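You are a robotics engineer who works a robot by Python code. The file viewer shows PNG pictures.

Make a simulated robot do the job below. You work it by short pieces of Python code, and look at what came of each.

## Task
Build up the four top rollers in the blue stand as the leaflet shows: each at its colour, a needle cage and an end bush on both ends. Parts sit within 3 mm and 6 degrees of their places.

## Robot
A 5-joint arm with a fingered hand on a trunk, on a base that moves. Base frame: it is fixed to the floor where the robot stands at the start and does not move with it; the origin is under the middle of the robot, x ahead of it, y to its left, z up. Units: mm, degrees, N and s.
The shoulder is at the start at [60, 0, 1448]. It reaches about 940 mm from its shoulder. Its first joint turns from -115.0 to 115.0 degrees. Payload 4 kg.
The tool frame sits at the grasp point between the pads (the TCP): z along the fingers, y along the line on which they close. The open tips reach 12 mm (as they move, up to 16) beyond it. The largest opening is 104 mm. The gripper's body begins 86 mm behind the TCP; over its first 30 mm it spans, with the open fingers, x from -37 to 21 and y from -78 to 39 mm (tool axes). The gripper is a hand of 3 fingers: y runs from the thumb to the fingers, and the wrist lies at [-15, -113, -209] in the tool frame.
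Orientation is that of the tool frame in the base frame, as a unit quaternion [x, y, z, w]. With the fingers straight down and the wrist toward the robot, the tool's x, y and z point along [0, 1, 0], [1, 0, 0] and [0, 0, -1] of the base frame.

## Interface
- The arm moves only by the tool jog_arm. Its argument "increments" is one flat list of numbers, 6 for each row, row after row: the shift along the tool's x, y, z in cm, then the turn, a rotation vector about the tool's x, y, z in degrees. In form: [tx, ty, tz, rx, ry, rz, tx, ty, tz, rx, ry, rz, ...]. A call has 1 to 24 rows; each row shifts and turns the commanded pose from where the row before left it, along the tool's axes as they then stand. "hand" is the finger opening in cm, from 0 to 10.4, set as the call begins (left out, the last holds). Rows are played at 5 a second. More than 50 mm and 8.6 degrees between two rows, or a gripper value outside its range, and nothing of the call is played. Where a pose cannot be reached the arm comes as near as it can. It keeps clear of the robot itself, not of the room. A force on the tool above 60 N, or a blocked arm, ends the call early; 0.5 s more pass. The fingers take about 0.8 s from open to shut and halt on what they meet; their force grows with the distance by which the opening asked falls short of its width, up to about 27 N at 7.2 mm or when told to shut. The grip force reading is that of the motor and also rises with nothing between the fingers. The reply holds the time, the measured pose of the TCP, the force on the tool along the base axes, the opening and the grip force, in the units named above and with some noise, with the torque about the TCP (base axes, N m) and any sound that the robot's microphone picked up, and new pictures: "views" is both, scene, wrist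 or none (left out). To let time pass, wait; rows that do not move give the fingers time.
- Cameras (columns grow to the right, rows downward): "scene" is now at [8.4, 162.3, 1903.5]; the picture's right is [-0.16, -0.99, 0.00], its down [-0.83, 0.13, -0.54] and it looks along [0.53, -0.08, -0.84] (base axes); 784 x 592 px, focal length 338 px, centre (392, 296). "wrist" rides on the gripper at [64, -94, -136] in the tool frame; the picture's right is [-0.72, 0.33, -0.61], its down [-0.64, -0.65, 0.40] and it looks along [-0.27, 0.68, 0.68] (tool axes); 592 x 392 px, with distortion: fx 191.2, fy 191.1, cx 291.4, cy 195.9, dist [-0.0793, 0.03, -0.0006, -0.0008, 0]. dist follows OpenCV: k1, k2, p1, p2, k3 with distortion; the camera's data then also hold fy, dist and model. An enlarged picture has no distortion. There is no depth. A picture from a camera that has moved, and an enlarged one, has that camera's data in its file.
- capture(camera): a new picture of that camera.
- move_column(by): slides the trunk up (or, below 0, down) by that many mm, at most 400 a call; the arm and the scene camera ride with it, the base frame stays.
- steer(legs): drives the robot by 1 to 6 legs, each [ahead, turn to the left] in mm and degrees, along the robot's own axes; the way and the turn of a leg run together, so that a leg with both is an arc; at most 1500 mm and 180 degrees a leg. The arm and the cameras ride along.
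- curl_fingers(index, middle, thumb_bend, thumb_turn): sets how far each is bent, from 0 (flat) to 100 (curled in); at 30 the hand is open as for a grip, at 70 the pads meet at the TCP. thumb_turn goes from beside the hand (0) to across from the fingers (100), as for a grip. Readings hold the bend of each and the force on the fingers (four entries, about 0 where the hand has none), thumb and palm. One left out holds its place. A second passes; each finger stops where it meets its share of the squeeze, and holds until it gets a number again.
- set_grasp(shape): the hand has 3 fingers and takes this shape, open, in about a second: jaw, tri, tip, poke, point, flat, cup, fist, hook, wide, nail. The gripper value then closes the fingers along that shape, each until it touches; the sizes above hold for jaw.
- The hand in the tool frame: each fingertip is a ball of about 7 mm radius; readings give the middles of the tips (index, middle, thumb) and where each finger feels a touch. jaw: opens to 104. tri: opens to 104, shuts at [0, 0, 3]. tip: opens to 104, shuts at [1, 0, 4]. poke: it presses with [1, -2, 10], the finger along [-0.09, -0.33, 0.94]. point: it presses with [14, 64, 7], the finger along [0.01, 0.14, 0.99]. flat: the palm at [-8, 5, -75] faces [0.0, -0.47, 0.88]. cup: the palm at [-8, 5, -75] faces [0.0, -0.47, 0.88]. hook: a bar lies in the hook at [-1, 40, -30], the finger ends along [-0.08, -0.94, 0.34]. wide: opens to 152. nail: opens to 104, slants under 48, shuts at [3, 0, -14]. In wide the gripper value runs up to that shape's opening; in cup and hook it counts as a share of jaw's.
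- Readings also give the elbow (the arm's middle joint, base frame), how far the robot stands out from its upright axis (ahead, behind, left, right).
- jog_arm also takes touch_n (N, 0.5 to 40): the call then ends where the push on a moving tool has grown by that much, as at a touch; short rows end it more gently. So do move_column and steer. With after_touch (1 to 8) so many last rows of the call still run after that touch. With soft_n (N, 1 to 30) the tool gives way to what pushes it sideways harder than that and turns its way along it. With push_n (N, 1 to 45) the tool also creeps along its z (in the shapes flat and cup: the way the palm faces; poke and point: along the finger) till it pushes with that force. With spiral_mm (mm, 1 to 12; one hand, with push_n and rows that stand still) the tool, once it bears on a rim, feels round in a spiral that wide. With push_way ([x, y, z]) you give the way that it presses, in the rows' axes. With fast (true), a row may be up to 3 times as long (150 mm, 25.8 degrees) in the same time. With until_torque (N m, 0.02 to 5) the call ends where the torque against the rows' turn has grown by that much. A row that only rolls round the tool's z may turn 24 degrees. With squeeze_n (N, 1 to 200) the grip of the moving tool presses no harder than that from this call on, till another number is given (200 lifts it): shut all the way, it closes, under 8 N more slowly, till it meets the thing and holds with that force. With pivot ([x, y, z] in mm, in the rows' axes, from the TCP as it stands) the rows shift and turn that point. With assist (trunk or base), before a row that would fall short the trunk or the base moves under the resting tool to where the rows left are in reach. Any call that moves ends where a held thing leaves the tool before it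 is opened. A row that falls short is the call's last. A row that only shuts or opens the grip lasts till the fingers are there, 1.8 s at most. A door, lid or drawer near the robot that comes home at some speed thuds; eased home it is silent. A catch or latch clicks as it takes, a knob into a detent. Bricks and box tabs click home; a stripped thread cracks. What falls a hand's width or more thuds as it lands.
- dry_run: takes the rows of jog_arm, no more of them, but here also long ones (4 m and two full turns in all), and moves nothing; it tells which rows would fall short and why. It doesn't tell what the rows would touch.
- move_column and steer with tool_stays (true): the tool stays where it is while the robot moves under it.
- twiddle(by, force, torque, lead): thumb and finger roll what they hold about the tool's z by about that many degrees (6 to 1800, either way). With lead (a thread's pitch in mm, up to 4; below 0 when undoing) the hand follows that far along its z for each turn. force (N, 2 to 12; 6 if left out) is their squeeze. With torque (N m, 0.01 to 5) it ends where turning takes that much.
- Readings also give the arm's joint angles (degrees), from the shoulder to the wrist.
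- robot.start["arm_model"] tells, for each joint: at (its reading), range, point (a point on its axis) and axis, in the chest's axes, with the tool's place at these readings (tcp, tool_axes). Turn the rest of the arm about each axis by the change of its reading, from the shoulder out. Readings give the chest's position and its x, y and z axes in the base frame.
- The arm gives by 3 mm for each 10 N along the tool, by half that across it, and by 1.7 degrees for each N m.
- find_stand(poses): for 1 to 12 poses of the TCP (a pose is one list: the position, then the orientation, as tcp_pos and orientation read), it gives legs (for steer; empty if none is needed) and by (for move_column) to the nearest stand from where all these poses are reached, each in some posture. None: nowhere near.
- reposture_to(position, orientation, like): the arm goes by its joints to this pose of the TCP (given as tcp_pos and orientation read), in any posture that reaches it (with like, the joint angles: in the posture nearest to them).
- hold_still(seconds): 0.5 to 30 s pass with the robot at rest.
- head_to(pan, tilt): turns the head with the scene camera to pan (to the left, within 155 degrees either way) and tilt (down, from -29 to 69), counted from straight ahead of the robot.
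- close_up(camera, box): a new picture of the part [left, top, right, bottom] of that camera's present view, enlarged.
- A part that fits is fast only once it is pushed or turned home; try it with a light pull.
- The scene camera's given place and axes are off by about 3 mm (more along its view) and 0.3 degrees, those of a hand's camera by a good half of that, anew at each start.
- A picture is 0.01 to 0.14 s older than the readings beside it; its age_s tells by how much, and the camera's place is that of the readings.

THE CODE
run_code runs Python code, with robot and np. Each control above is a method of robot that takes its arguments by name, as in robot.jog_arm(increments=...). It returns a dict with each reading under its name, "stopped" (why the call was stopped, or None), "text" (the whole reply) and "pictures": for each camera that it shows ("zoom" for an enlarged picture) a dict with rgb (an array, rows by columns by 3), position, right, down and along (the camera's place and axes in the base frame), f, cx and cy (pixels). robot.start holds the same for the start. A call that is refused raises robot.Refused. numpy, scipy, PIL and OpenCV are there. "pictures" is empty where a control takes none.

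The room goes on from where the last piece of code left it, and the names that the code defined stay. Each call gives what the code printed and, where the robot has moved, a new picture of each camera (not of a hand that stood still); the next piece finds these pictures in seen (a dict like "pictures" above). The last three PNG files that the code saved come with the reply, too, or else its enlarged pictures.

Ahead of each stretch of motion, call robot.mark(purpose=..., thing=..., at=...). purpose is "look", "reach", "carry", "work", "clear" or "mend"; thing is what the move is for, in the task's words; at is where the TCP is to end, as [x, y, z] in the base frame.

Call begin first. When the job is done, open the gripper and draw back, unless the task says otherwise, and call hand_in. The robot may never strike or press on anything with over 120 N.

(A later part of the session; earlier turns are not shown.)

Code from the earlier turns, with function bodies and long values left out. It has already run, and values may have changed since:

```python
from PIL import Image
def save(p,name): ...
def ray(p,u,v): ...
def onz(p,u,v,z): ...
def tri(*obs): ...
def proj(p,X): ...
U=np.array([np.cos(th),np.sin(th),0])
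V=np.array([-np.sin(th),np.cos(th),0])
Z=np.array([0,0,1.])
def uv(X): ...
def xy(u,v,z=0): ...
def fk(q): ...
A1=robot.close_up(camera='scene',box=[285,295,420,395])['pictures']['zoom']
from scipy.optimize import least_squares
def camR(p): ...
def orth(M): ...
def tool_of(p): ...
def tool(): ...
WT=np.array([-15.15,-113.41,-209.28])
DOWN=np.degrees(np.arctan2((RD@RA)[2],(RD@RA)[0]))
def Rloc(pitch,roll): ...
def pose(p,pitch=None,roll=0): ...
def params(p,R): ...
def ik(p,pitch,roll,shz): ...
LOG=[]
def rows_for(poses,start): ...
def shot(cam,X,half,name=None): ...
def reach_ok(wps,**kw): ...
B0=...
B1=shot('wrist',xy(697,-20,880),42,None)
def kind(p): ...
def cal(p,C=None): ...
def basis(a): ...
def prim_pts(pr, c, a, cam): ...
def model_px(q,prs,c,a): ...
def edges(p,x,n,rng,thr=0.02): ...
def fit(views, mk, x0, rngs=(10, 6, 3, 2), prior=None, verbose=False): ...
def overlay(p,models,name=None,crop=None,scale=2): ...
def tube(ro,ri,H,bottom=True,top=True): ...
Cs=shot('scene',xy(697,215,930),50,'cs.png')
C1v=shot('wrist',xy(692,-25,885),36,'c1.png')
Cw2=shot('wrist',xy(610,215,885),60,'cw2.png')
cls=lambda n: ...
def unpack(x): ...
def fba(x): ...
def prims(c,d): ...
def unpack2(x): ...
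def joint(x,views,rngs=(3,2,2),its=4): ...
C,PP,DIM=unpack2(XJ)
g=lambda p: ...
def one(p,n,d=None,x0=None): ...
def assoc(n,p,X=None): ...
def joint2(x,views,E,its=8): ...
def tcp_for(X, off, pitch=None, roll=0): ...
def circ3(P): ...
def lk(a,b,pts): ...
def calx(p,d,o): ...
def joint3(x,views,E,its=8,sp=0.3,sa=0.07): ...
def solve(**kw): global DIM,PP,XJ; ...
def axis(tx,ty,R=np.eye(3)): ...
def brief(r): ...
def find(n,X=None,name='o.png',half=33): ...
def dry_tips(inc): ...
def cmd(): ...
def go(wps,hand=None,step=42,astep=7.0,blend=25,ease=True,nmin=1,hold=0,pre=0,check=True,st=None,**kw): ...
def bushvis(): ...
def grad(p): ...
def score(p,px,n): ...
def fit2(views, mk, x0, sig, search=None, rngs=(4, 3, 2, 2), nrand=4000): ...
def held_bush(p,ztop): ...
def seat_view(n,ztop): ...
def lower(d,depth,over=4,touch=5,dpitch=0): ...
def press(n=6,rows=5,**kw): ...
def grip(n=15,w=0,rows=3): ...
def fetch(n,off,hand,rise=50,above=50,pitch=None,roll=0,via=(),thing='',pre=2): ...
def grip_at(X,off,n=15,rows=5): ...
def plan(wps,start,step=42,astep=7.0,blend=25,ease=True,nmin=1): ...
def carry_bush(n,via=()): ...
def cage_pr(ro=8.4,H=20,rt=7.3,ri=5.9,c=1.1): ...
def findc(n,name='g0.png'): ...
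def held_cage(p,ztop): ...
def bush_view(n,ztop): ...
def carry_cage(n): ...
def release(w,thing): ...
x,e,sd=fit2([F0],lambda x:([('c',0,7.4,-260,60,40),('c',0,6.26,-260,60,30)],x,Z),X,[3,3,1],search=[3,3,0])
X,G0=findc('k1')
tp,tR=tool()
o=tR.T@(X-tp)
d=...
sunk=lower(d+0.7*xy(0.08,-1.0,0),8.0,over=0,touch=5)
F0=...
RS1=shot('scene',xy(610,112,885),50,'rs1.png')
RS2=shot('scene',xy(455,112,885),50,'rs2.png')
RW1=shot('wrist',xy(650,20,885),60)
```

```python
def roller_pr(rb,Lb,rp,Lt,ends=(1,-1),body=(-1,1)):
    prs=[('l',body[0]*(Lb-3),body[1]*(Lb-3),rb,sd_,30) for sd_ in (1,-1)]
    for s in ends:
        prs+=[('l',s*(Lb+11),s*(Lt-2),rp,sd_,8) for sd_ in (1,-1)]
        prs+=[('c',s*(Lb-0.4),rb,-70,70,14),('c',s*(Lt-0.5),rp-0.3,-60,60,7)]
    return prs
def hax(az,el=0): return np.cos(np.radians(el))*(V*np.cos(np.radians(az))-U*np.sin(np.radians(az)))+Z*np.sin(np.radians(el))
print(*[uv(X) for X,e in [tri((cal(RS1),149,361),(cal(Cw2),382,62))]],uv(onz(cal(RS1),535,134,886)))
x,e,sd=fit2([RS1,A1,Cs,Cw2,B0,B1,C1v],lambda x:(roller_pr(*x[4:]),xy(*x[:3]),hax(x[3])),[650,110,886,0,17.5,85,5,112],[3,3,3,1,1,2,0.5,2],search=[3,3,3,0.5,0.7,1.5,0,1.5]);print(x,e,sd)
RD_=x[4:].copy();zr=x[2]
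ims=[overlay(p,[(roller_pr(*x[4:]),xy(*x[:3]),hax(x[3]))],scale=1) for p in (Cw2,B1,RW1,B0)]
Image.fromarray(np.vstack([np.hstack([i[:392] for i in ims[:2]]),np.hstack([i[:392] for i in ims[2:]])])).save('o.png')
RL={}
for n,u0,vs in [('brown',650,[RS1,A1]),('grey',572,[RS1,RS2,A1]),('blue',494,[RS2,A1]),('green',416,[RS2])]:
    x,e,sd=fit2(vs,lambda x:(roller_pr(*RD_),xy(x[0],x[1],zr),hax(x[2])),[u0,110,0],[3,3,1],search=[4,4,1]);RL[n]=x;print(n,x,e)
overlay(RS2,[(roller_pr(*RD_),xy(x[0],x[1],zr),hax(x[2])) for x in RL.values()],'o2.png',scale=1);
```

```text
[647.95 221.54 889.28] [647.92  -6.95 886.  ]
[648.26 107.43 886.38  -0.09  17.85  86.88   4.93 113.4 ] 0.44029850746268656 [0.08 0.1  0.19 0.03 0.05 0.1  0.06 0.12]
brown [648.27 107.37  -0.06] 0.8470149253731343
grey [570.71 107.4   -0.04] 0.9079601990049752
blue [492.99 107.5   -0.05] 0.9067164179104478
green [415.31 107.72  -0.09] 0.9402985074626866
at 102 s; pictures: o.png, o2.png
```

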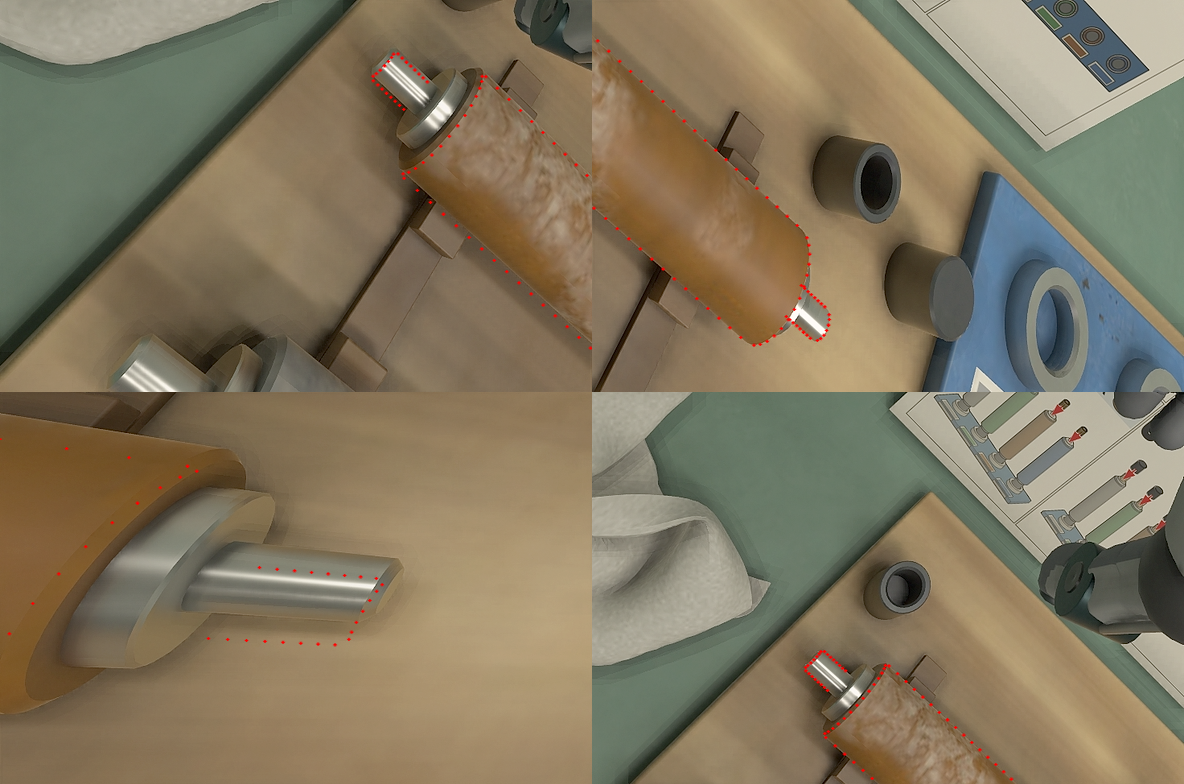

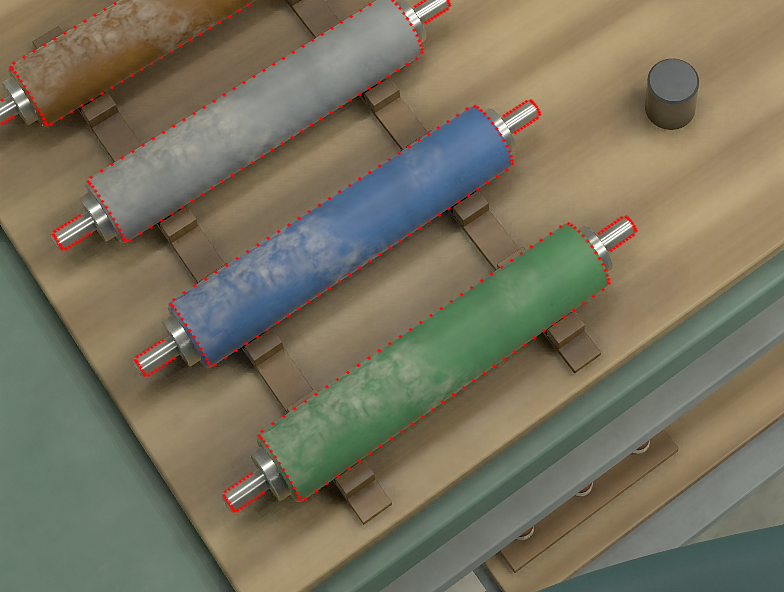

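```python
def roller_grasp(n): return xy(RL[n][0]+0.3,112.85,zr+2.8)
def roller_view(n,name='g0.png'):
    c=xy(RL[n][0],RL[n][1],zr);p=robot.close_up(camera='wrist',box=[60,60,440,340])['pictures']['zoom'];tp,tR=tool_of(p)
    prs=[('l',25,84,RD_[0],sd_,24) for sd_ in (1,-1)]+[('l',98,111,RD_[2],sd_,8) for sd_ in (1,-1)]+[('c',86.5,RD_[0],-70,70,14),('c',-86.5,RD_[0],-40,70,10)]+[('l',-84,-55,RD_[0],sd_,8) for sd_ in (1,-1)]
    x,e,sd=fit2([p],lambda x:(prs,x,V),c,[3,3,3],search=[3,3,2]);print(n,uv(x),uv(x-c),'in tool',tR.T@(x-tp),'inl %.2f'%e,sd);overlay(p,[(prs,x,V)],name,scale=2);return x
p,R=cmd();G=roller_grasp('grey')
robot.mark(purpose='reach',thing='grey top roller',at=list(G))
r=go([(p+Z*40,DOWN,0),(G+Z*65,DOWN,0),(G,DOWN,0)],hand=52,st=(p,R),blend=22,step=38)
X=roller_view('grey')
```

```text
stop:  | uvz [570.76 112.73 891.13] pitch -53.03 roll 0.04 | F [0.2, 1.3, 0.1] w 50.9 ff 0.1
   vs aim [-0.26 -0.12  1.96]
grey [571.23 106.19 885.85] [ 0.51 -1.21 -0.53] in tool [-6.54  0.48  5.28] inl 0.90 [0.27 0.23 0.4 ]
at 105 s; pictures: scene, wrist, g0.png
```

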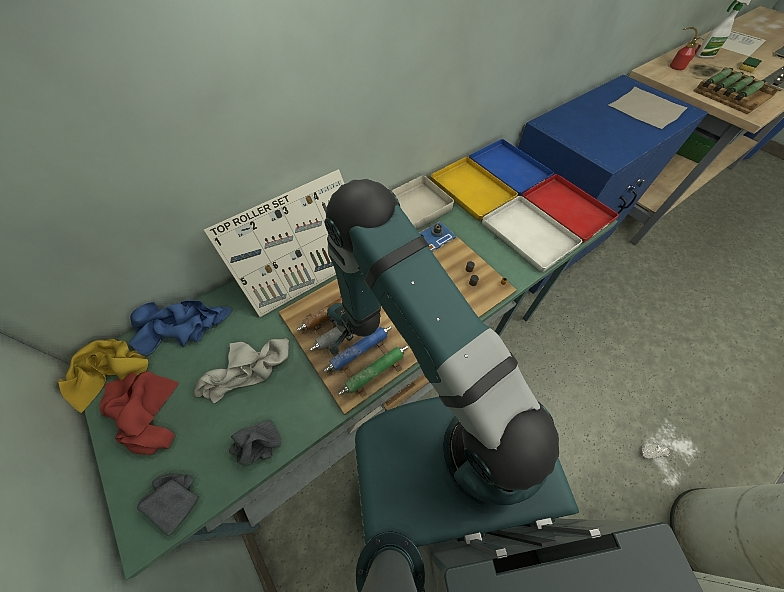

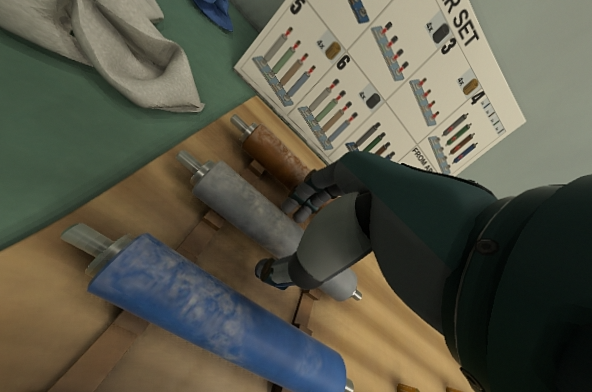

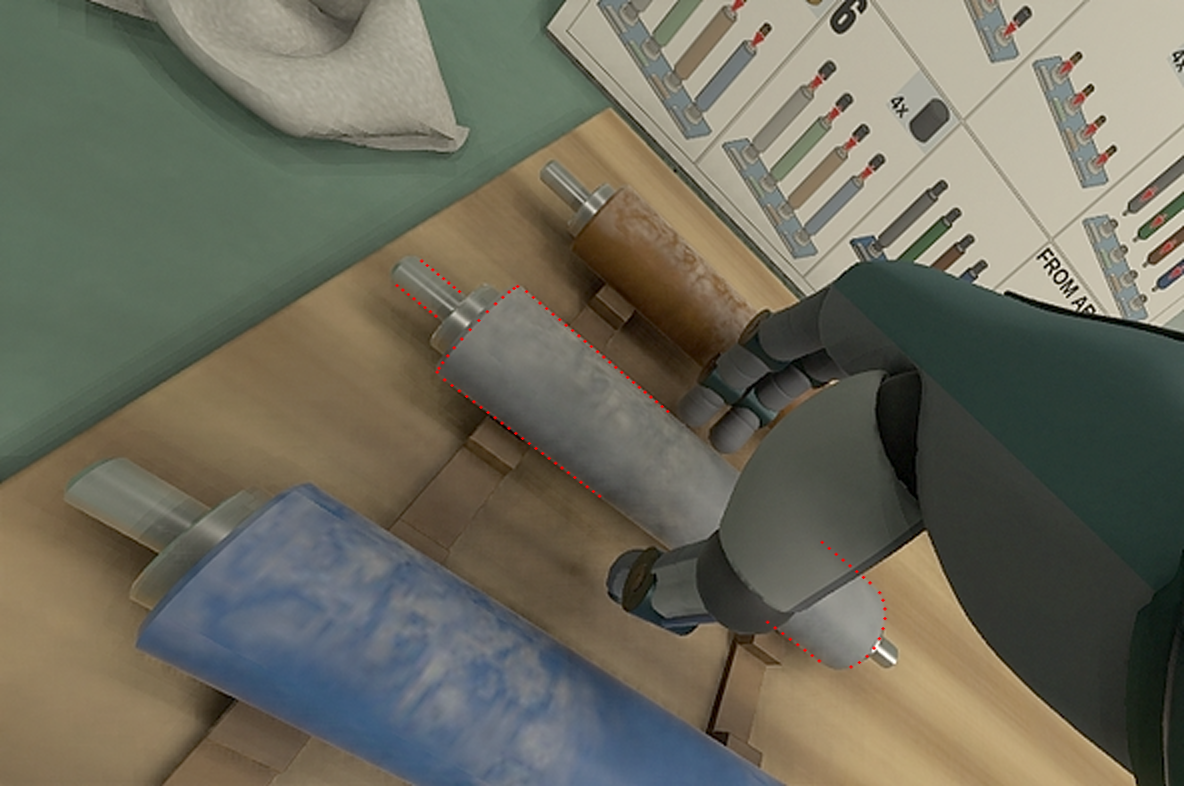

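```python
def grip_roller(X):
    tp,tR=tool();o=tR.T@(X-tp);st=cmd();dz=np.clip(o[2]-2.8,-2,3)
    T=st[0]-Z*dz*0.8
    inc=rows_for([(T,pose(T))],st)+[0.]*6*7
    r=robot.jog_arm(increments=inc,hand=0,squeeze_n=30);LOG.append(r);brief(r);print('   tips',r['fingertips'],r['finger forces']);return r
r=grip_roller(X)
X=roller_view('grey')
```

```text
stop:  | uvz [571.62 114.1  888.83] pitch -52.87 roll 0.16 | F [1.7, 1.1, -0.8] w 30.1 ff 26.9
   > mean force: [0.57, 0.64, -0.03]
   > touch: [[4.5, 18.4, 4.2], [-11.0, 19.0, 3.9], [0.8, -17.2, 1.5]]
   tips [[5.2, 22.6, 4.3], [-11.5, 23.2, 4.1], [0.4, -22.0, 1.4]] [16.4, 8.9, 0.0, 0.0, 23.5, 0.0]
grey [571.42 107.29 885.4 ] [ 0.71 -0.11 -0.98] in tool [-6.81 -0.21  3.41] inl 0.90 [0.28 0.24 0.4 ]
at 107 s; pictures: scene, wrist, g0.png
```

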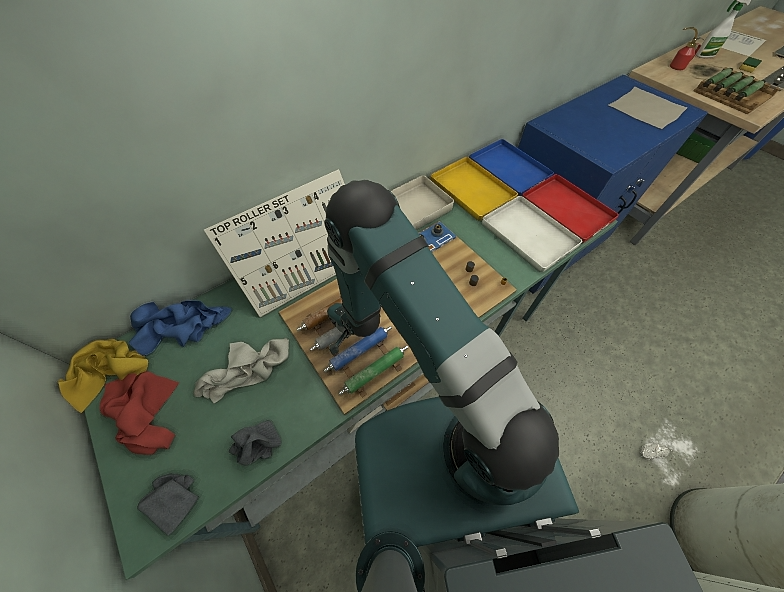

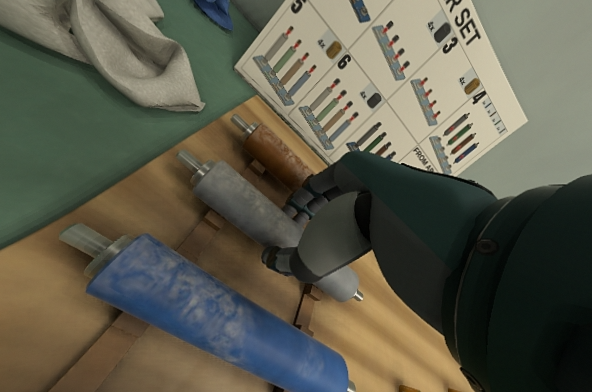

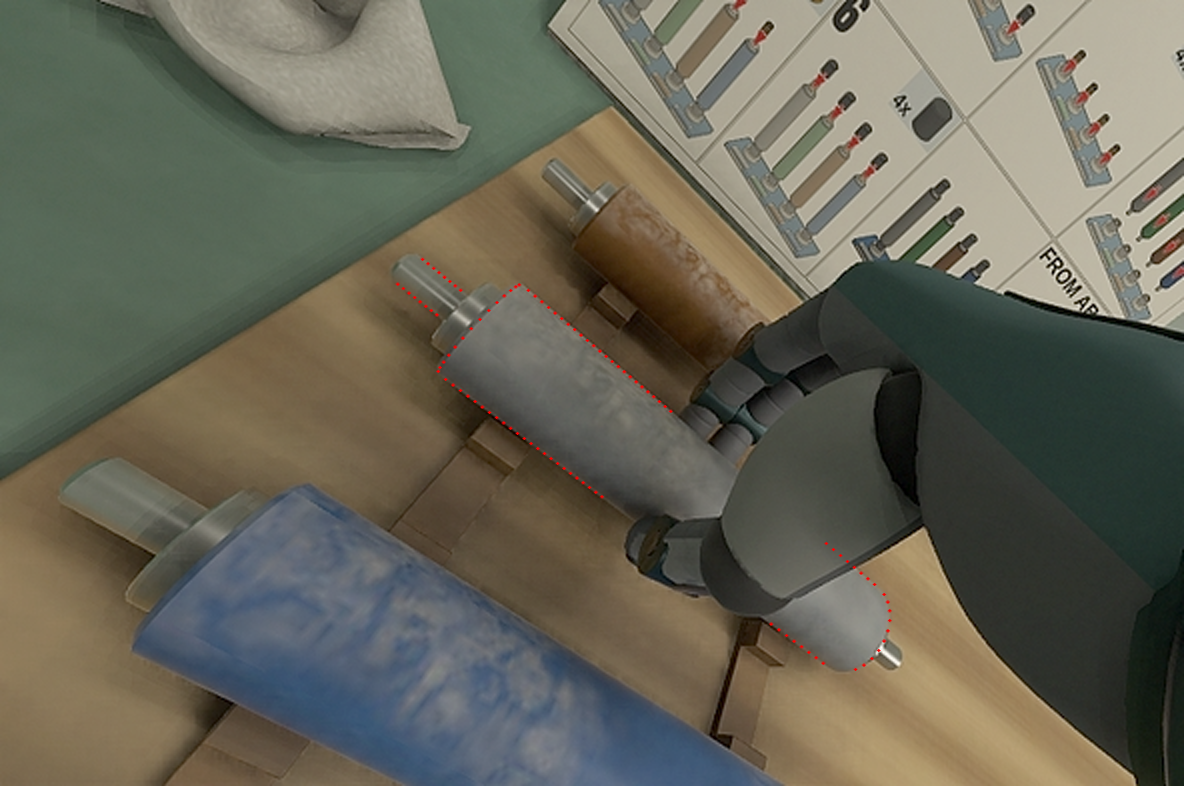

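```python
def roller_path(seat,c_tool,st):
    p,R=st;tip=np.asarray(c_tool)+[-113.4,0,0]
    Hh=tcp_for(PP[seat]+Z*(18+30),tip,0,90);h=uv(Hh);u0=uv(p)[0]
    um=min(max(u0,540),585)
    wps=[(p+Z*55+U*(um-u0)*0.2,DOWN,0),(xy(um,0.55*uv(p)[1]+0.45*h[1],1035),DOWN*0.5,45),(xy(590,h[1]+20,h[2]+4),0,90),(Hh,0,90)]
    return wps
def check_path(ps,c_tool):
    out=[]
    for p,R in ps:
        e1=uv(p+R@(np.asarray(c_tool)+[-113.4,0,0]));e2=uv(p+R@(np.asarray(c_tool)+[113.4,0,0]));out.append(np.r_[e1,e2,uv(p+R@WT)])
    return np.round(out).astype(int)
tp,tR=tool();c_tool=tR.T@(X-tp);st=cmd()
wps=roller_path('ring1',c_tool,st);ps=plan(wps,st,step=46,astep=8.0,blend=45);print(len(ps));print(check_path(ps,c_tool))
print(robot.dry_run(increments=rows_for(ps[:24],st))['text'])
```

```text
22
[[ 571   -7  897  571  219  897  458   98 1109]
 [ 570   -9  925  572  218  926  457   97 1138]
 [ 558  -20  943  583  205  957  444   85 1155]
 [ 546  -30  946  594  190  975  431   74 1157]
 [ 536  -39  948  603  173  995  418   64 1159]
 [ 528  -46  950  611  155 1015  406   55 1160]
 [ 521  -52  951  618  135 1036  395   46 1159]
 [ 517  -58  953  622  114 1057  384   39 1158]
 [ 514  -62  954  625   92 1078  374   31 1156]
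 [ 515  -67  954  626   69 1097  366   24 1151]
 [ 519  -71  950  627   45 1112  360   17 1140]
 [ 526  -76  944  626   21 1123  356   10 1126]
 [ 535  -81  940  623   -3 1134  354    2 1112]
 [ 546  -86  937  618  -28 1144  353   -5 1096]
 [ 559  -92  935  612  -53 1152  355  -14 1080]
 [ 574  -99  935  604  -77 1159  357  -23 1064]
 [ 600 -108  937  606 -103 1164  372  -35 1047]
 [ 646 -117  936  646 -117 1163  414  -50 1042]
 [ 676 -123  935  676 -123 1162  444  -59 1040]
 [ 694 -126  935  694 -126 1162  461  -63 1040]
 [ 702 -127  934  702 -127 1161  469  -66 1039]
 [ 705 -128  934  705 -128 1161  472  -66 1039]]
every row is in reach
fingertips at the last pose, as now bent (base frame): [[668.0, 285.0, 1060.0], [668.0, 285.0, 1044.0], [634.0, 313.0, 1055.0]]
at 107 s; pictures: scene, wrist
```

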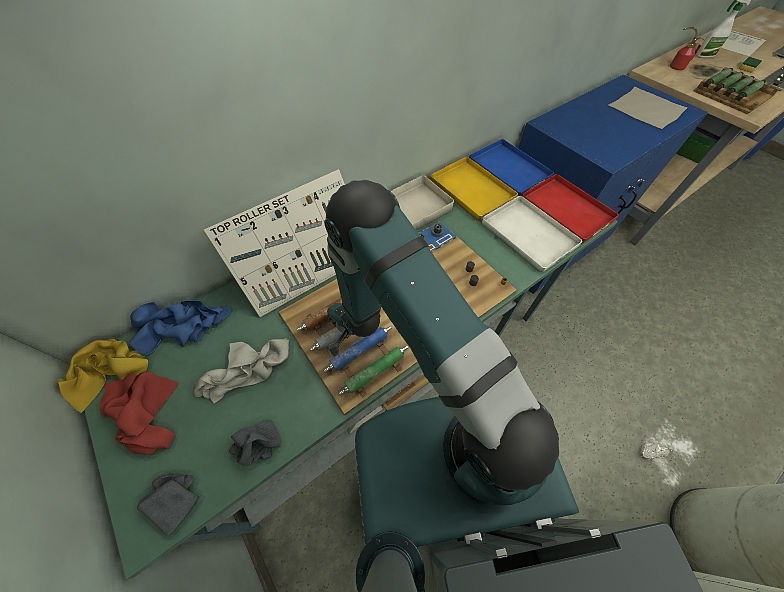

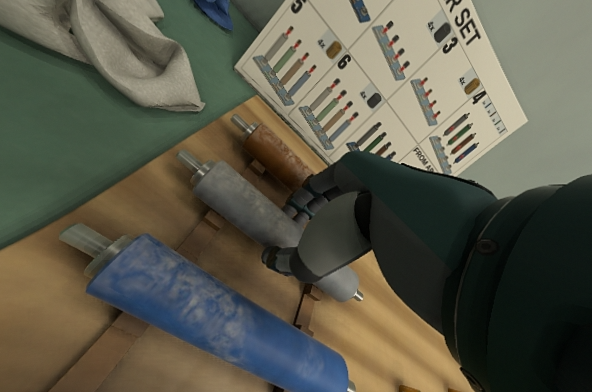

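```python
robot.mark(purpose='carry',thing='grey top roller into the grey seat',at=list(wps[-1][0]-Z*50))
r=go(wps,step=46,astep=8.0,blend=45,st=st);print(r['finger forces'],r['moment'])
H0=shot('wrist',PP['ring1']+Z*45,40,'h0.png');H1=robot.close_up(camera='wrist',box=[140,100,440,340])['pictures']['zoom'];save(H1,'h1.png')
HS=shot('scene',PP['ring1']+Z*130,55,'hs.png')
```

```text
stop:  | uvz [ 703.4  -128.7  1056.96] pitch 0.05 roll 90.02 | F [-0.5, -0.1, -8.1] w 27.5 ff 27.6
   > touch: [[7.3, 17.9, 4.0], [-11.6, 19.0, 3.7], [0.5, -18.6, 2.9]]
   vs aim [ 1.41 -0.03  2.41]
[16.7, 8.4, 0.0, 0.1, 25.3, 0.0] [-0.03, 0.0, 0.02]
at 112 s; pictures: scene, wrist, h0.png, h1.png, hs.png
```

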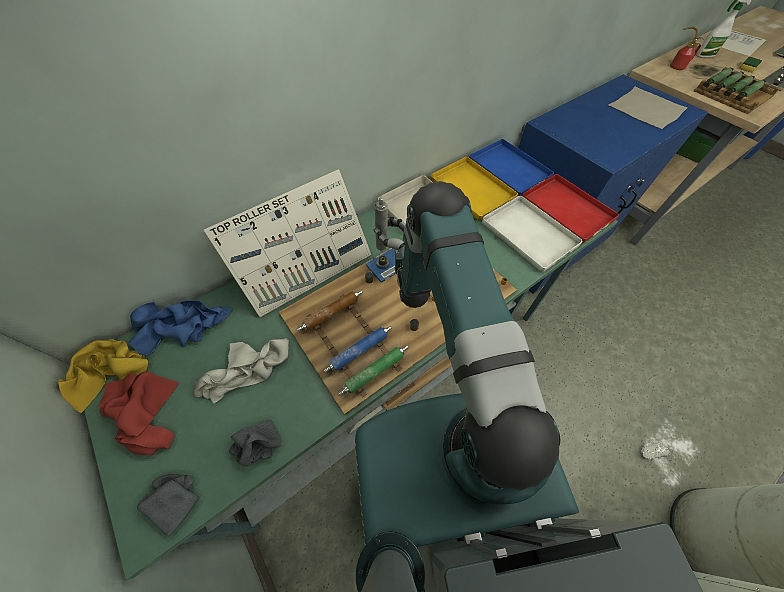

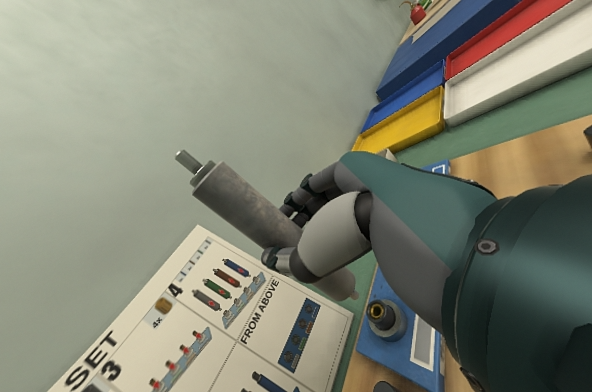

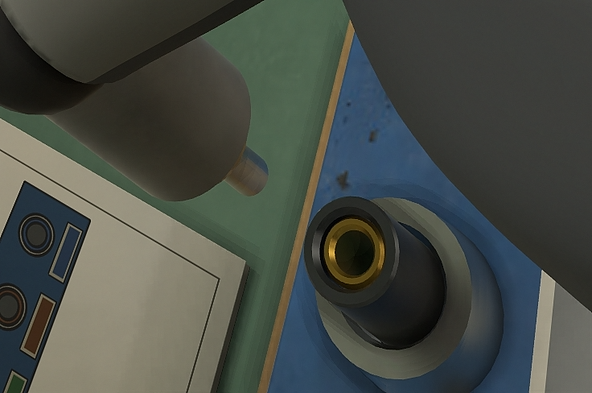

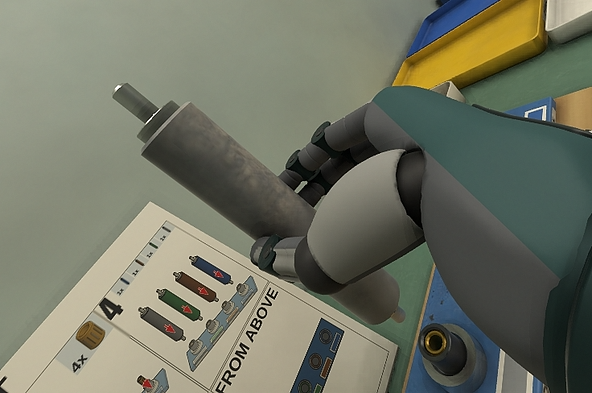

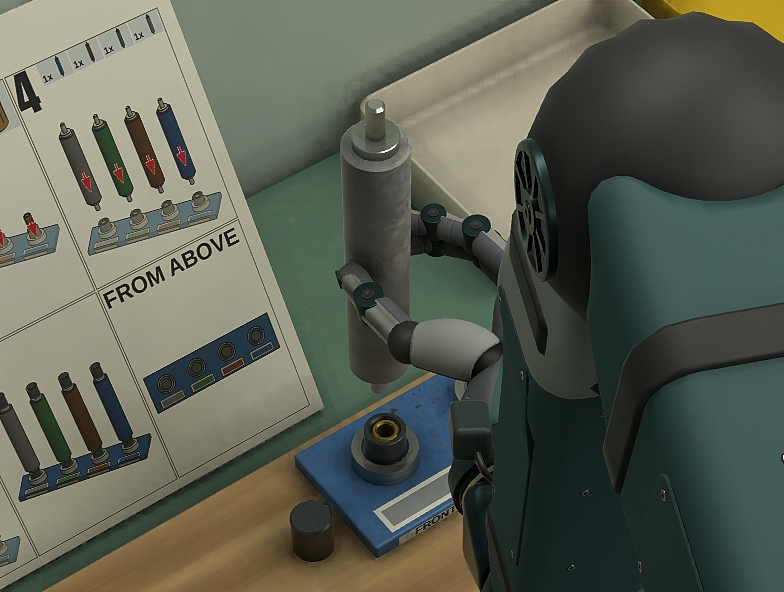

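```python
rb,Lb,rp,Lt=RD_
RTOP=[('l',40,Lb-3,rb,sd_,16) for sd_ in (1,-1)]+[('l',Lb+11,Lt-2,rp,sd_,8) for sd_ in (1,-1)]+[('c',Lb-0.5,rb,-70,70,14),('c',Lt-1,rp,-60,60,7)]
RBOT=[('l',-Lb+3,-45,rb,-1,12),('l',-Lb+3,-72,rb,1,6)]+[('l',-Lt+2,-Lt+7,rp,sd_,6) for sd_ in (1,-1)]+[('c',-Lb+0.8,rb,-80,80,20),('c',-Lt+1,rp,-75,75,12)]
RSC=[('l',30,Lb-3,rb,sd_,14) for sd_ in (1,-1)]+[('l',-Lb+3,-40,rb,sd_,10) for sd_ in (1,-1)]+[('l',Lb+9,Lt-2,rp,sd_,6) for sd_ in (1,-1)]+[('c',Lb-0.8,rb,100,260,14),('c',-Lb+0.8,rb,-80,80,14),('c',Lt-1,rp,100,260,8)]
SEAT=[('c',17.8-0.4,12.82,95,265,20),('c',17.8,9.9,0,350,24),('c',16.2,7.4,0,350,24),('c',16.2,6.2,0,350,20),('c',0,DIM['r'][0]-0.3,-100,100,24),('c',0,DIM['r'][1],-70,70,12),('l',15,3,12.82,1,5),('l',15,3,12.82,-1,5)]
def roller_hover(seat,c_tool,scene=False):
    tp,tR=tool();c0=tp+tR@c_tool;a0=tR[:,0]
    pb=shot('wrist',(c0-a0*100+PP[seat]+Z*15)/2,40);pt=shot('wrist',c0+a0*75,42)
    mk=lambda x,p:(RTOP if p is pt else RBOT,x[:3],axis(x[3],x[4]))
    ax0=np.degrees([-a0[1],a0[0]])
    x,e,sd=fit2([pb,pt],mk,np.r_[c0,ax0],[1.0,1.0,2,3,3],search=[2,2,2,2,2],nrand=20000);c=x[:3];a=axis(x[3],x[4])
    print('roller centre in tool',tR.T@(c-tp),'tilt uv',uv(a)[:2]*57.3,'inl %.2f'%e,sd)
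    xs,e,sd=fit2([pb],lambda x:(SEAT,x,Z),PP[seat],[3,3,1.5],search=[4,4,0]);print('seat',uv(xs),uv(xs-PP[seat]),'inl %.2f'%e,sd)
    tip=c-a*Lt;print('tip',uv(tip),'to go',uv(xs+Z*16.2-tip))
    Image.fromarray(np.hstack([overlay(pb,[(RBOT,c,a),(SEAT,xs,Z)],scale=1)[:392],overlay(pt,[(RTOP,c,a)],scale=1)[:392]])).save('o.png')
    if scene:
        ps_=shot('scene',c0-Z*30,50)
        y,e,sd=fit2([ps_],lambda x:(RSC,x[:3],axis(x[3],x[4])),x,[3,3,0.5,3,3],search=[3,3,0,2,2]);a2=axis(y[3],y[4]);print('scene: centre diff',uv(y[:3]-c),'tilt',uv(a2)[:2]*57.3,'tip',uv(y[:3]-a2*Lt),e,sd)
        y2,e,sd=fit2([ps_],lambda x:(SEAT,x,Z),PP[seat],[3,3,0.1],search=[3,3,0]);print('scene seat',uv(y2),e)
        overlay(ps_,[(RSC,y[:3],a2),(SEAT,y2,Z)],'o2.png',scale=1)
    return tp,tR,c,a,xs
HV=roller_hover('ring1',c_tool,scene=True)
```

```text
roller centre in tool [-6.33 -1.12  4.37] tilt uv [-2.39  0.62] inl 0.75 [0.18 0.06 0.06 0.04 0.12]
seat [ 707.42 -126.89  887.39] [2.16 0.8  1.05] inl 0.76 [0.37 0.11 0.53]
tip [ 712.12 -127.82  937.35] to go [ -4.7    0.93 -33.76]
scene: centre diff [-2.98  0.05 -0.08] tilt [-2.56  0.87] tip [ 709.48 -128.28  937.29] 0.7604166666666666 [0.54 0.11 0.49 0.08 0.17]
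scene seat [ 705.17 -127.67  886.34] 0.7238805970149254
at 112 s; pictures: o.png, o2.png
```

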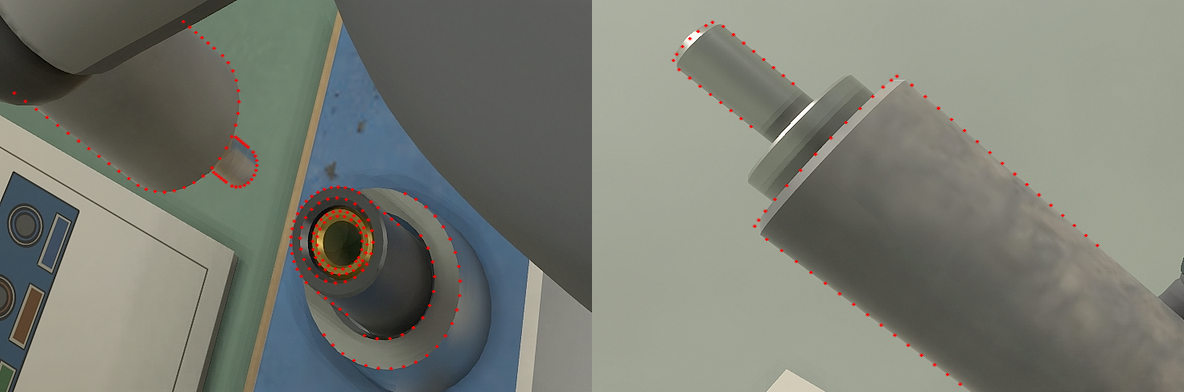

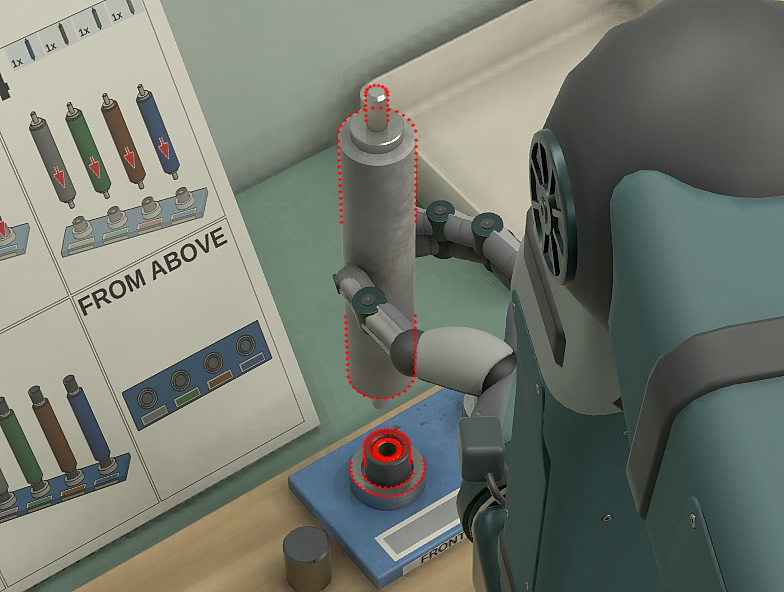

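```python
rb=17.55
RTOP=[('l',40,Lb-3,rb,sd_,16) for sd_ in (1,-1)]+[('l',Lb+11,Lt-2,4.85,sd_,8) for sd_ in (1,-1)]+[('c',Lb-0.8,rb,-70,70,14),('c',Lt-1,4.85,-60,60,7)]
RBOT=[('l',-Lb+3,-45,rb,-1,12),('l',-Lb+3,-72,rb,1,6)]+[('l',-Lt+2,-Lt+7,4.85,sd_,6) for sd_ in (1,-1)]+[('c',-Lb+0.8,rb,-80,80,20),('c',-Lt+1,4.85,-75,75,12)]
HV=roller_hover('ring1',c_tool)
def upright(HV,seat,gap,k=0.7):
    tp,tR,c,a,xs=HV;at=tR.T@a;tipt=tR.T@(c-a*Lt-tp)
    tgt=k*PP[seat]+(1-k)*xs+Z*(16.2+gap)
    def f(x):
        p=tcp_for(tgt,tipt,x[0],x[1]);return (pose(p,x[0],x[1])@at)[:2]
    s=least_squares(f,[0,90]).x;return tcp_for(tgt,tipt,*s),s[0],s[1]
w1=upright(HV,'ring1',8,k=1);print(uv(w1[0]),w1[1:])
r=go([w1],step=14,astep=2)
tp,tR,c,a,xs=HV;c_tool=tR.T@(c-tp)
HV=roller_hover('ring1',c_tool)
```

```text
roller centre in tool [-7.34 -1.45  3.83] tilt uv [-3.11  0.9 ] inl 0.92 [0.19 0.06 0.05 0.04 0.12]
seat [ 707.43 -126.89  887.38] [2.17 0.79 1.04] inl 0.75 [0.37 0.11 0.53]
tip [ 712.95 -128.2   936.41] to go [ -5.52   1.31 -32.84]
[ 702.25 -130.08 1031.41] (np.float64(-3.159818961587929), np.float64(89.59800121209871))
stop:  | uvz [ 702.96 -130.35 1032.22] pitch -3.00 roll 89.70 | F [0.3, 0.0, -8.4] w 28.0 ff 27.6
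   > touch: [[4.7, 18.5, 4.5], [-11.2, 15.8, 2.8], [3.4, -17.9, 2.7]]
   vs aim [ 0.71 -0.26  0.82]
roller centre in tool [-6.38 -2.27  3.68] tilt uv [ 5.22 -1.91] inl 0.26 [0.42 0.12 0.09 0.09 0.3 ]
seat [ 706.15 -127.35  887.25] [0.89 0.34 0.91] inl 0.62 [0.39 0.12 0.55]
tip [ 695.37 -123.42  912.89] to go [10.78 -3.93 -9.44]
at 114 s; pictures: scene, wrist, o.png
```

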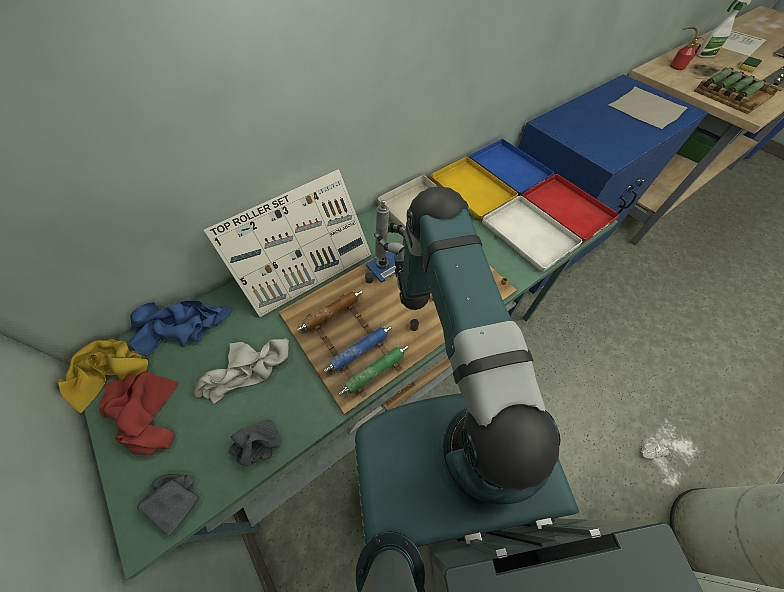

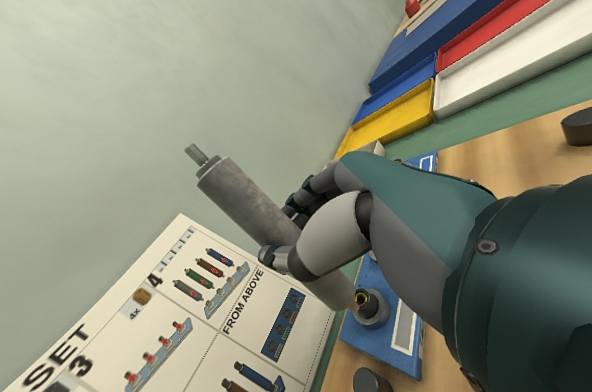

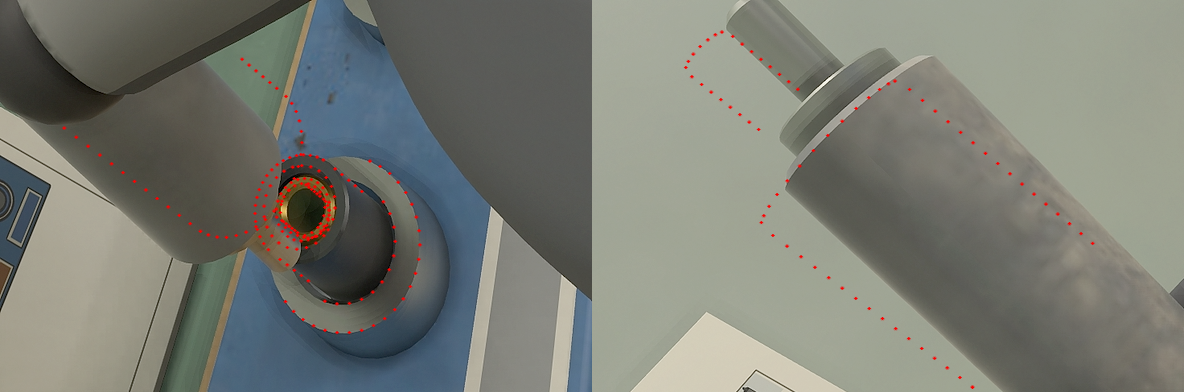

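```python
for rr in LOG[-3:]: print(rr['clock'],rr['bend'],rr['finger forces'],rr['fingertips'],rr.get('touch'),rr['moment'])
def roller_hover(seat,c_tool,scene=False,wide=8):
    tp,tR=tool();c0=tp+tR@c_tool;a0=tR[:,0]
    pb=shot('wrist',(c0-a0*100+PP[seat]+Z*15)/2,42);pt=shot('wrist',c0+a0*75,48);pw=robot.close_up(camera='wrist',box=[140,110,440,345])['pictures']['zoom']
    ax0=np.degrees([-a0[1],a0[0]])
    x,e,sd=fit2([pw],lambda x:(RTOP+RBOT,x[:3],axis(x[3],x[4])),np.r_[c0,ax0],[1.5,1.5,2,6,6],search=[2.5,2.5,2.5,wide,wide],nrand=40000)
    mk=lambda x,p:(RTOP if p is pt else RBOT,x[:3],axis(x[3],x[4]))
    x,e,sd=fit2([pb,pt],mk,x,[1.5,1.5,2,3,3],search=[1,1,1,1,1],nrand=10000);c=x[:3];a=axis(x[3],x[4])
    print('roller centre in tool',tR.T@(c-tp),'axis in tool',(tR.T@a)[1:]*57.3,'tilt uv',uv(a)[:2]*57.3,'inl %.2f'%e)
    xs,e,sd=fit2([pb],lambda x:(SEAT,x,Z),PP[seat],[3,3,1.5],search=[4,4,0]);print('seat',uv(xs),uv(xs-PP[seat]),'inl %.2f'%e)
    tip=c-a*Lt;print('tip',uv(tip),'to go',uv(xs+Z*16.2-tip))
    Image.fromarray(np.hstack([overlay(pb,[(RBOT,c,a),(SEAT,xs,Z)],scale=1)[:392],overlay(pt,[(RTOP,c,a)],scale=1)[:392]])).save('o.png')
    if scene:
        ps_=shot('scene',c0-Z*30,50)
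        y,e,sd=fit2([ps_],lambda x:(RSC,x[:3],axis(x[3],x[4])),x,[3,3,0.5,3,3],search=[3,3,0,2,2]);a2=axis(y[3],y[4]);print('scene: centre diff',uv(y[:3]-c),'tilt',uv(a2)[:2]*57.3,'tip',uv(y[:3]-a2*Lt),e)
        y2,e,sd=fit2([ps_],lambda x:(SEAT,x,Z),PP[seat],[3,3,0.1],search=[3,3,0]);print('scene seat',uv(y2),e)
        overlay(ps_,[(RSC,y[:3],a2),(SEAT,y2,Z)],'o2.png',scale=1)
    return tp,tR,c,a,xs
HV=roller_hover('ring1',c_tool,scene=True)
```

```text
107.1 [58.0, 58.0, 58.0, 100.0] [16.4, 8.9, 0.0, 0.0, 23.5, 0.0] [[5.2, 22.6, 4.3], [-11.5, 23.2, 4.1], [0.4, -22.0, 1.4]] [[4.5, 18.4, 4.2], [-11.0, 19.0, 3.9], [0.8, -17.2, 1.5]] [0.01, 0.0, 0.0]
112.5 [59.0, 58.0, 58.0, 100.0] [16.7, 8.4, 0.0, 0.1, 25.3, 0.0] [[6.4, 21.3, 4.0], [-11.5, 23.2, 4.1], [0.0, -21.8, 2.6]] [[7.3, 17.9, 4.0], [-11.6, 19.0, 3.7], [0.5, -18.6, 2.9]] [-0.03, 0.0, 0.02]
114.0 [59.0, 60.0, 58.0, 99.0] [18.0, 7.0, 0.0, 0.0, 24.2, 0.0] [[5.4, 22.3, 3.8], [-11.9, 20.6, 3.5], [2.7, -22.9, 2.6]] [[4.7, 18.5, 4.5], [-11.2, 15.8, 2.8], [3.4, -17.9, 2.7]] [-0.06, -0.02, 0.01]
roller centre in tool [-6.38 -2.61  3.51] axis in tool [ 5.27 -1.49] tilt uv [ 2.6 -6.4] inl 0.86
seat [ 706.27 -127.39  887.04] [1.01 0.3  0.7 ] inl 0.63
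tip [ 700.32 -114.24  913.19] to go [  5.95 -13.14  -9.96]
scene: centre diff [-0.2  -0.52 -0.02] tilt [ 3.51 -6.71] tip [ 698.31 -114.13  913.35] 0.8333333333333334
scene seat [ 705.27 -127.51  886.34] 0.5671641791044776
at 114 s; pictures: o.png, o2.png
```

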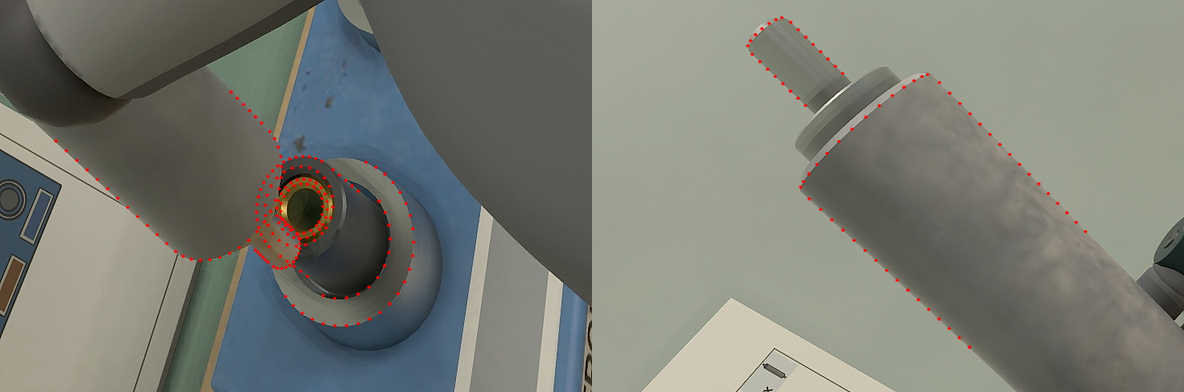

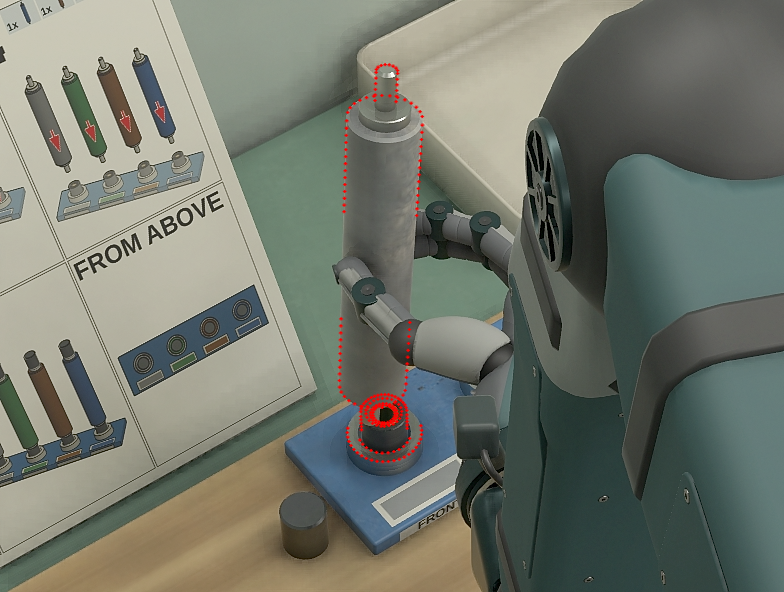

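```python
w1=upright(HV,'ring1',7,k=1);print(uv(w1[0]),w1[1:])
r=go([w1],step=14,astep=2);print(r['bend'],r['finger forces'],r['fingertips'])
tp,tR,c,a,xs=HV;c_tool=tR.T@(c-tp)
HV=roller_hover('ring1',c_tool,scene=True)
```

```text
[ 702.46 -130.39 1029.62] (np.float64(1.97888011338454), np.float64(84.89126427964817))
stop:  | uvz [ 703.16 -129.71 1030.42] pitch 2.15 roll 84.96 | F [-0.3, -0.6, -8.1] w 27.1 ff 27.4
   > touch: [[5.1, 17.5, 4.1], [-11.8, 17.1, 3.1], [0.5, -18.0, 2.9]]
   vs aim [0.7  0.68 0.8 ]
[59.0, 59.0, 58.0, 100.0] [15.8, 8.5, 0.0, 0.0, 24.9, 0.0] [[5.4, 22.3, 3.8], [-12.0, 22.2, 3.6], [-0.4, -23.0, 2.9]]
roller centre in tool [-8.26 -1.91  3.79] axis in tool [ 1.09 -1.39] tilt uv [-1.04  4.1 ] inl 0.98
seat [ 706.27 -126.9   887.05] [1.   0.78 0.72] inl 0.72
tip [ 708.46 -135.92  908.84] to go [-2.2   9.01 -5.58]
scene: centre diff [-0.07 -0.98 -0.01] tilt [-0.39  3.96] tip [ 707.11 -136.61  908.79] 0.7604166666666666
scene seat [ 705.45 -127.65  886.34] 0.7089552238805971
at 116 s; pictures: scene, wrist, o.png, o2.png
```

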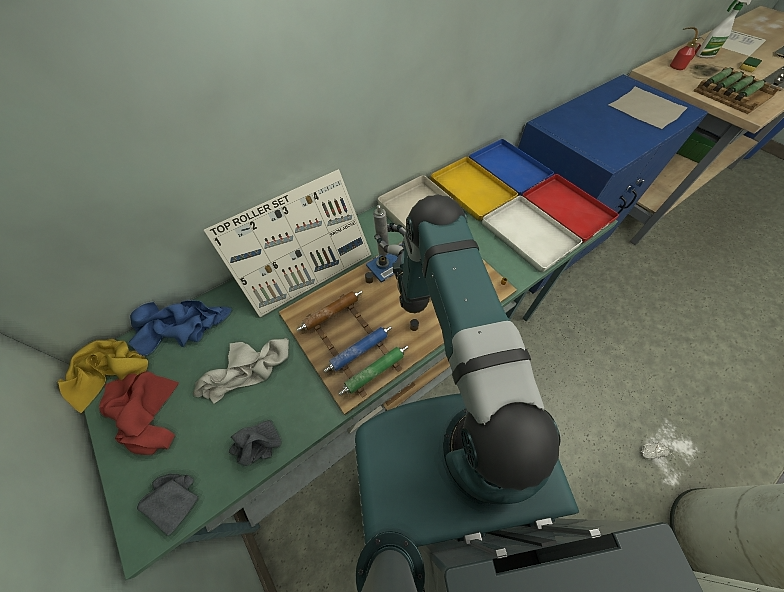

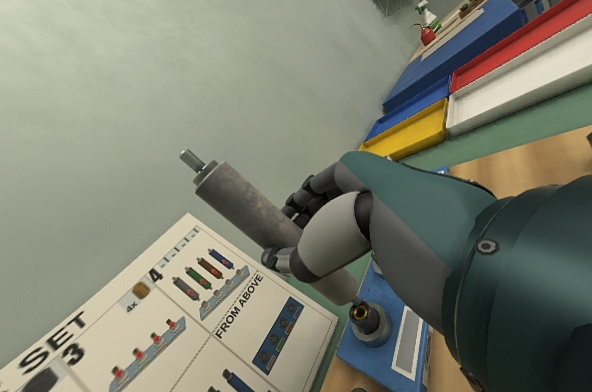

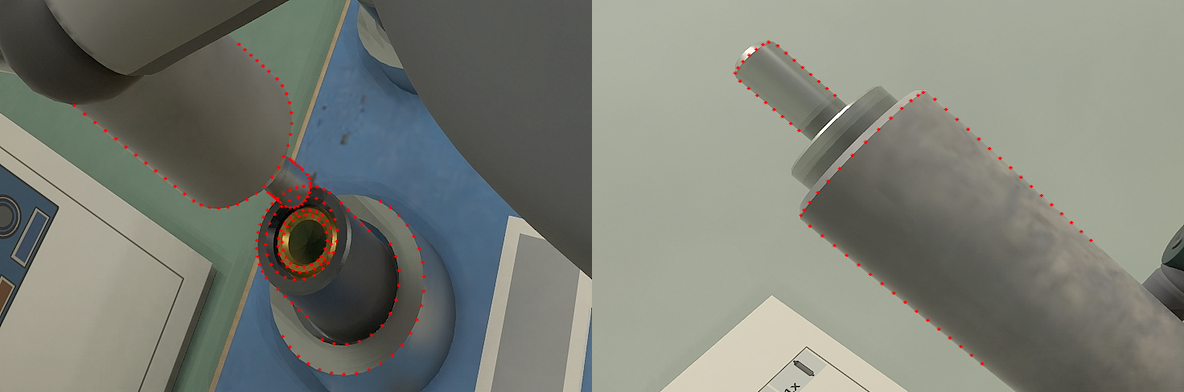

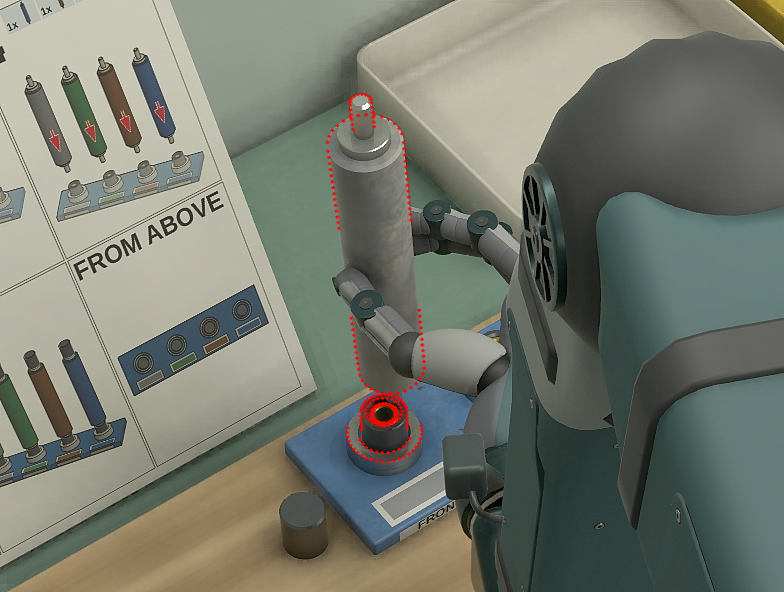

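```python
def quick(c_tool,wide=8):
    pw=robot.close_up(camera='wrist',box=[140,110,440,345])['pictures']['zoom'];tp,tR=tool_of(pw);c0=tp+tR@c_tool;a0=tR[:,0]
    x,e,sd=fit2([pw],lambda x:(RTOP+RBOT,x[:3],axis(x[3],x[4])),np.r_[c0,np.degrees([-a0[1],a0[0]])],[1.5,1.5,2,6,6],search=[2.5,2.5,2.5,wide,wide],nrand=30000)
    a=axis(x[3],x[4]);return tR.T@(x[:3]-tp),(tR.T@a)[1:]*57.3,round(e,2)
print(quick(c_tool))
for i in range(4):
    r=robot.hold_still(seconds=0.5);LOG.append(r);print(r['clock'],r['bend'],r['finger forces'],r['fingertips'],quick(c_tool))
```

```text
(array([-8.31, -1.94,  3.97]), array([ 1.18, -1.35]), 0.95)
116.4 [59.0, 59.0, 58.0, 100.0] [15.8, 8.5, 0.0, 0.0, 24.9, 0.0] [[5.4, 22.3, 3.8], [-12.0, 22.2, 3.6], [-0.4, -23.0, 2.9]] (array([-8.31, -1.95,  3.95]), array([ 1.2 , -1.27]), 0.95)
116.9 [59.0, 59.0, 58.0, 100.0] [15.7, 8.6, 0.0, 0.0, 24.9, 0.1] [[5.4, 22.3, 3.8], [-12.0, 22.2, 3.6], [-0.4, -23.0, 2.9]] (array([-8.32, -1.96,  3.93]), array([ 1.19, -1.28]), 0.95)
117.4 [59.0, 58.0, 58.0, 100.0] [14.6, 9.2, 0.1, 0.0, 24.8, 0.1] [[5.4, 22.3, 3.8], [-11.6, 22.7, 3.9], [-3.1, -21.8, 3.3]] (array([-9.41, -1.37,  3.89]), array([-2.05, -1.15]), 0.92)
118.0 [59.0, 58.0, 58.0, 100.0] [15.1, 8.5, 0.0, 0.0, 24.5, 0.1] [[5.4, 22.3, 3.8], [-11.6, 22.7, 3.9], [-1.7, -22.5, 2.8]] (array([-9.28, -1.51,  3.77]), array([-1.67, -1.06]), 0.92)
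at 118 s; pictures: scene, wrist, 629_zoom.png, 631_zoom.png, 633_zoom.png
```

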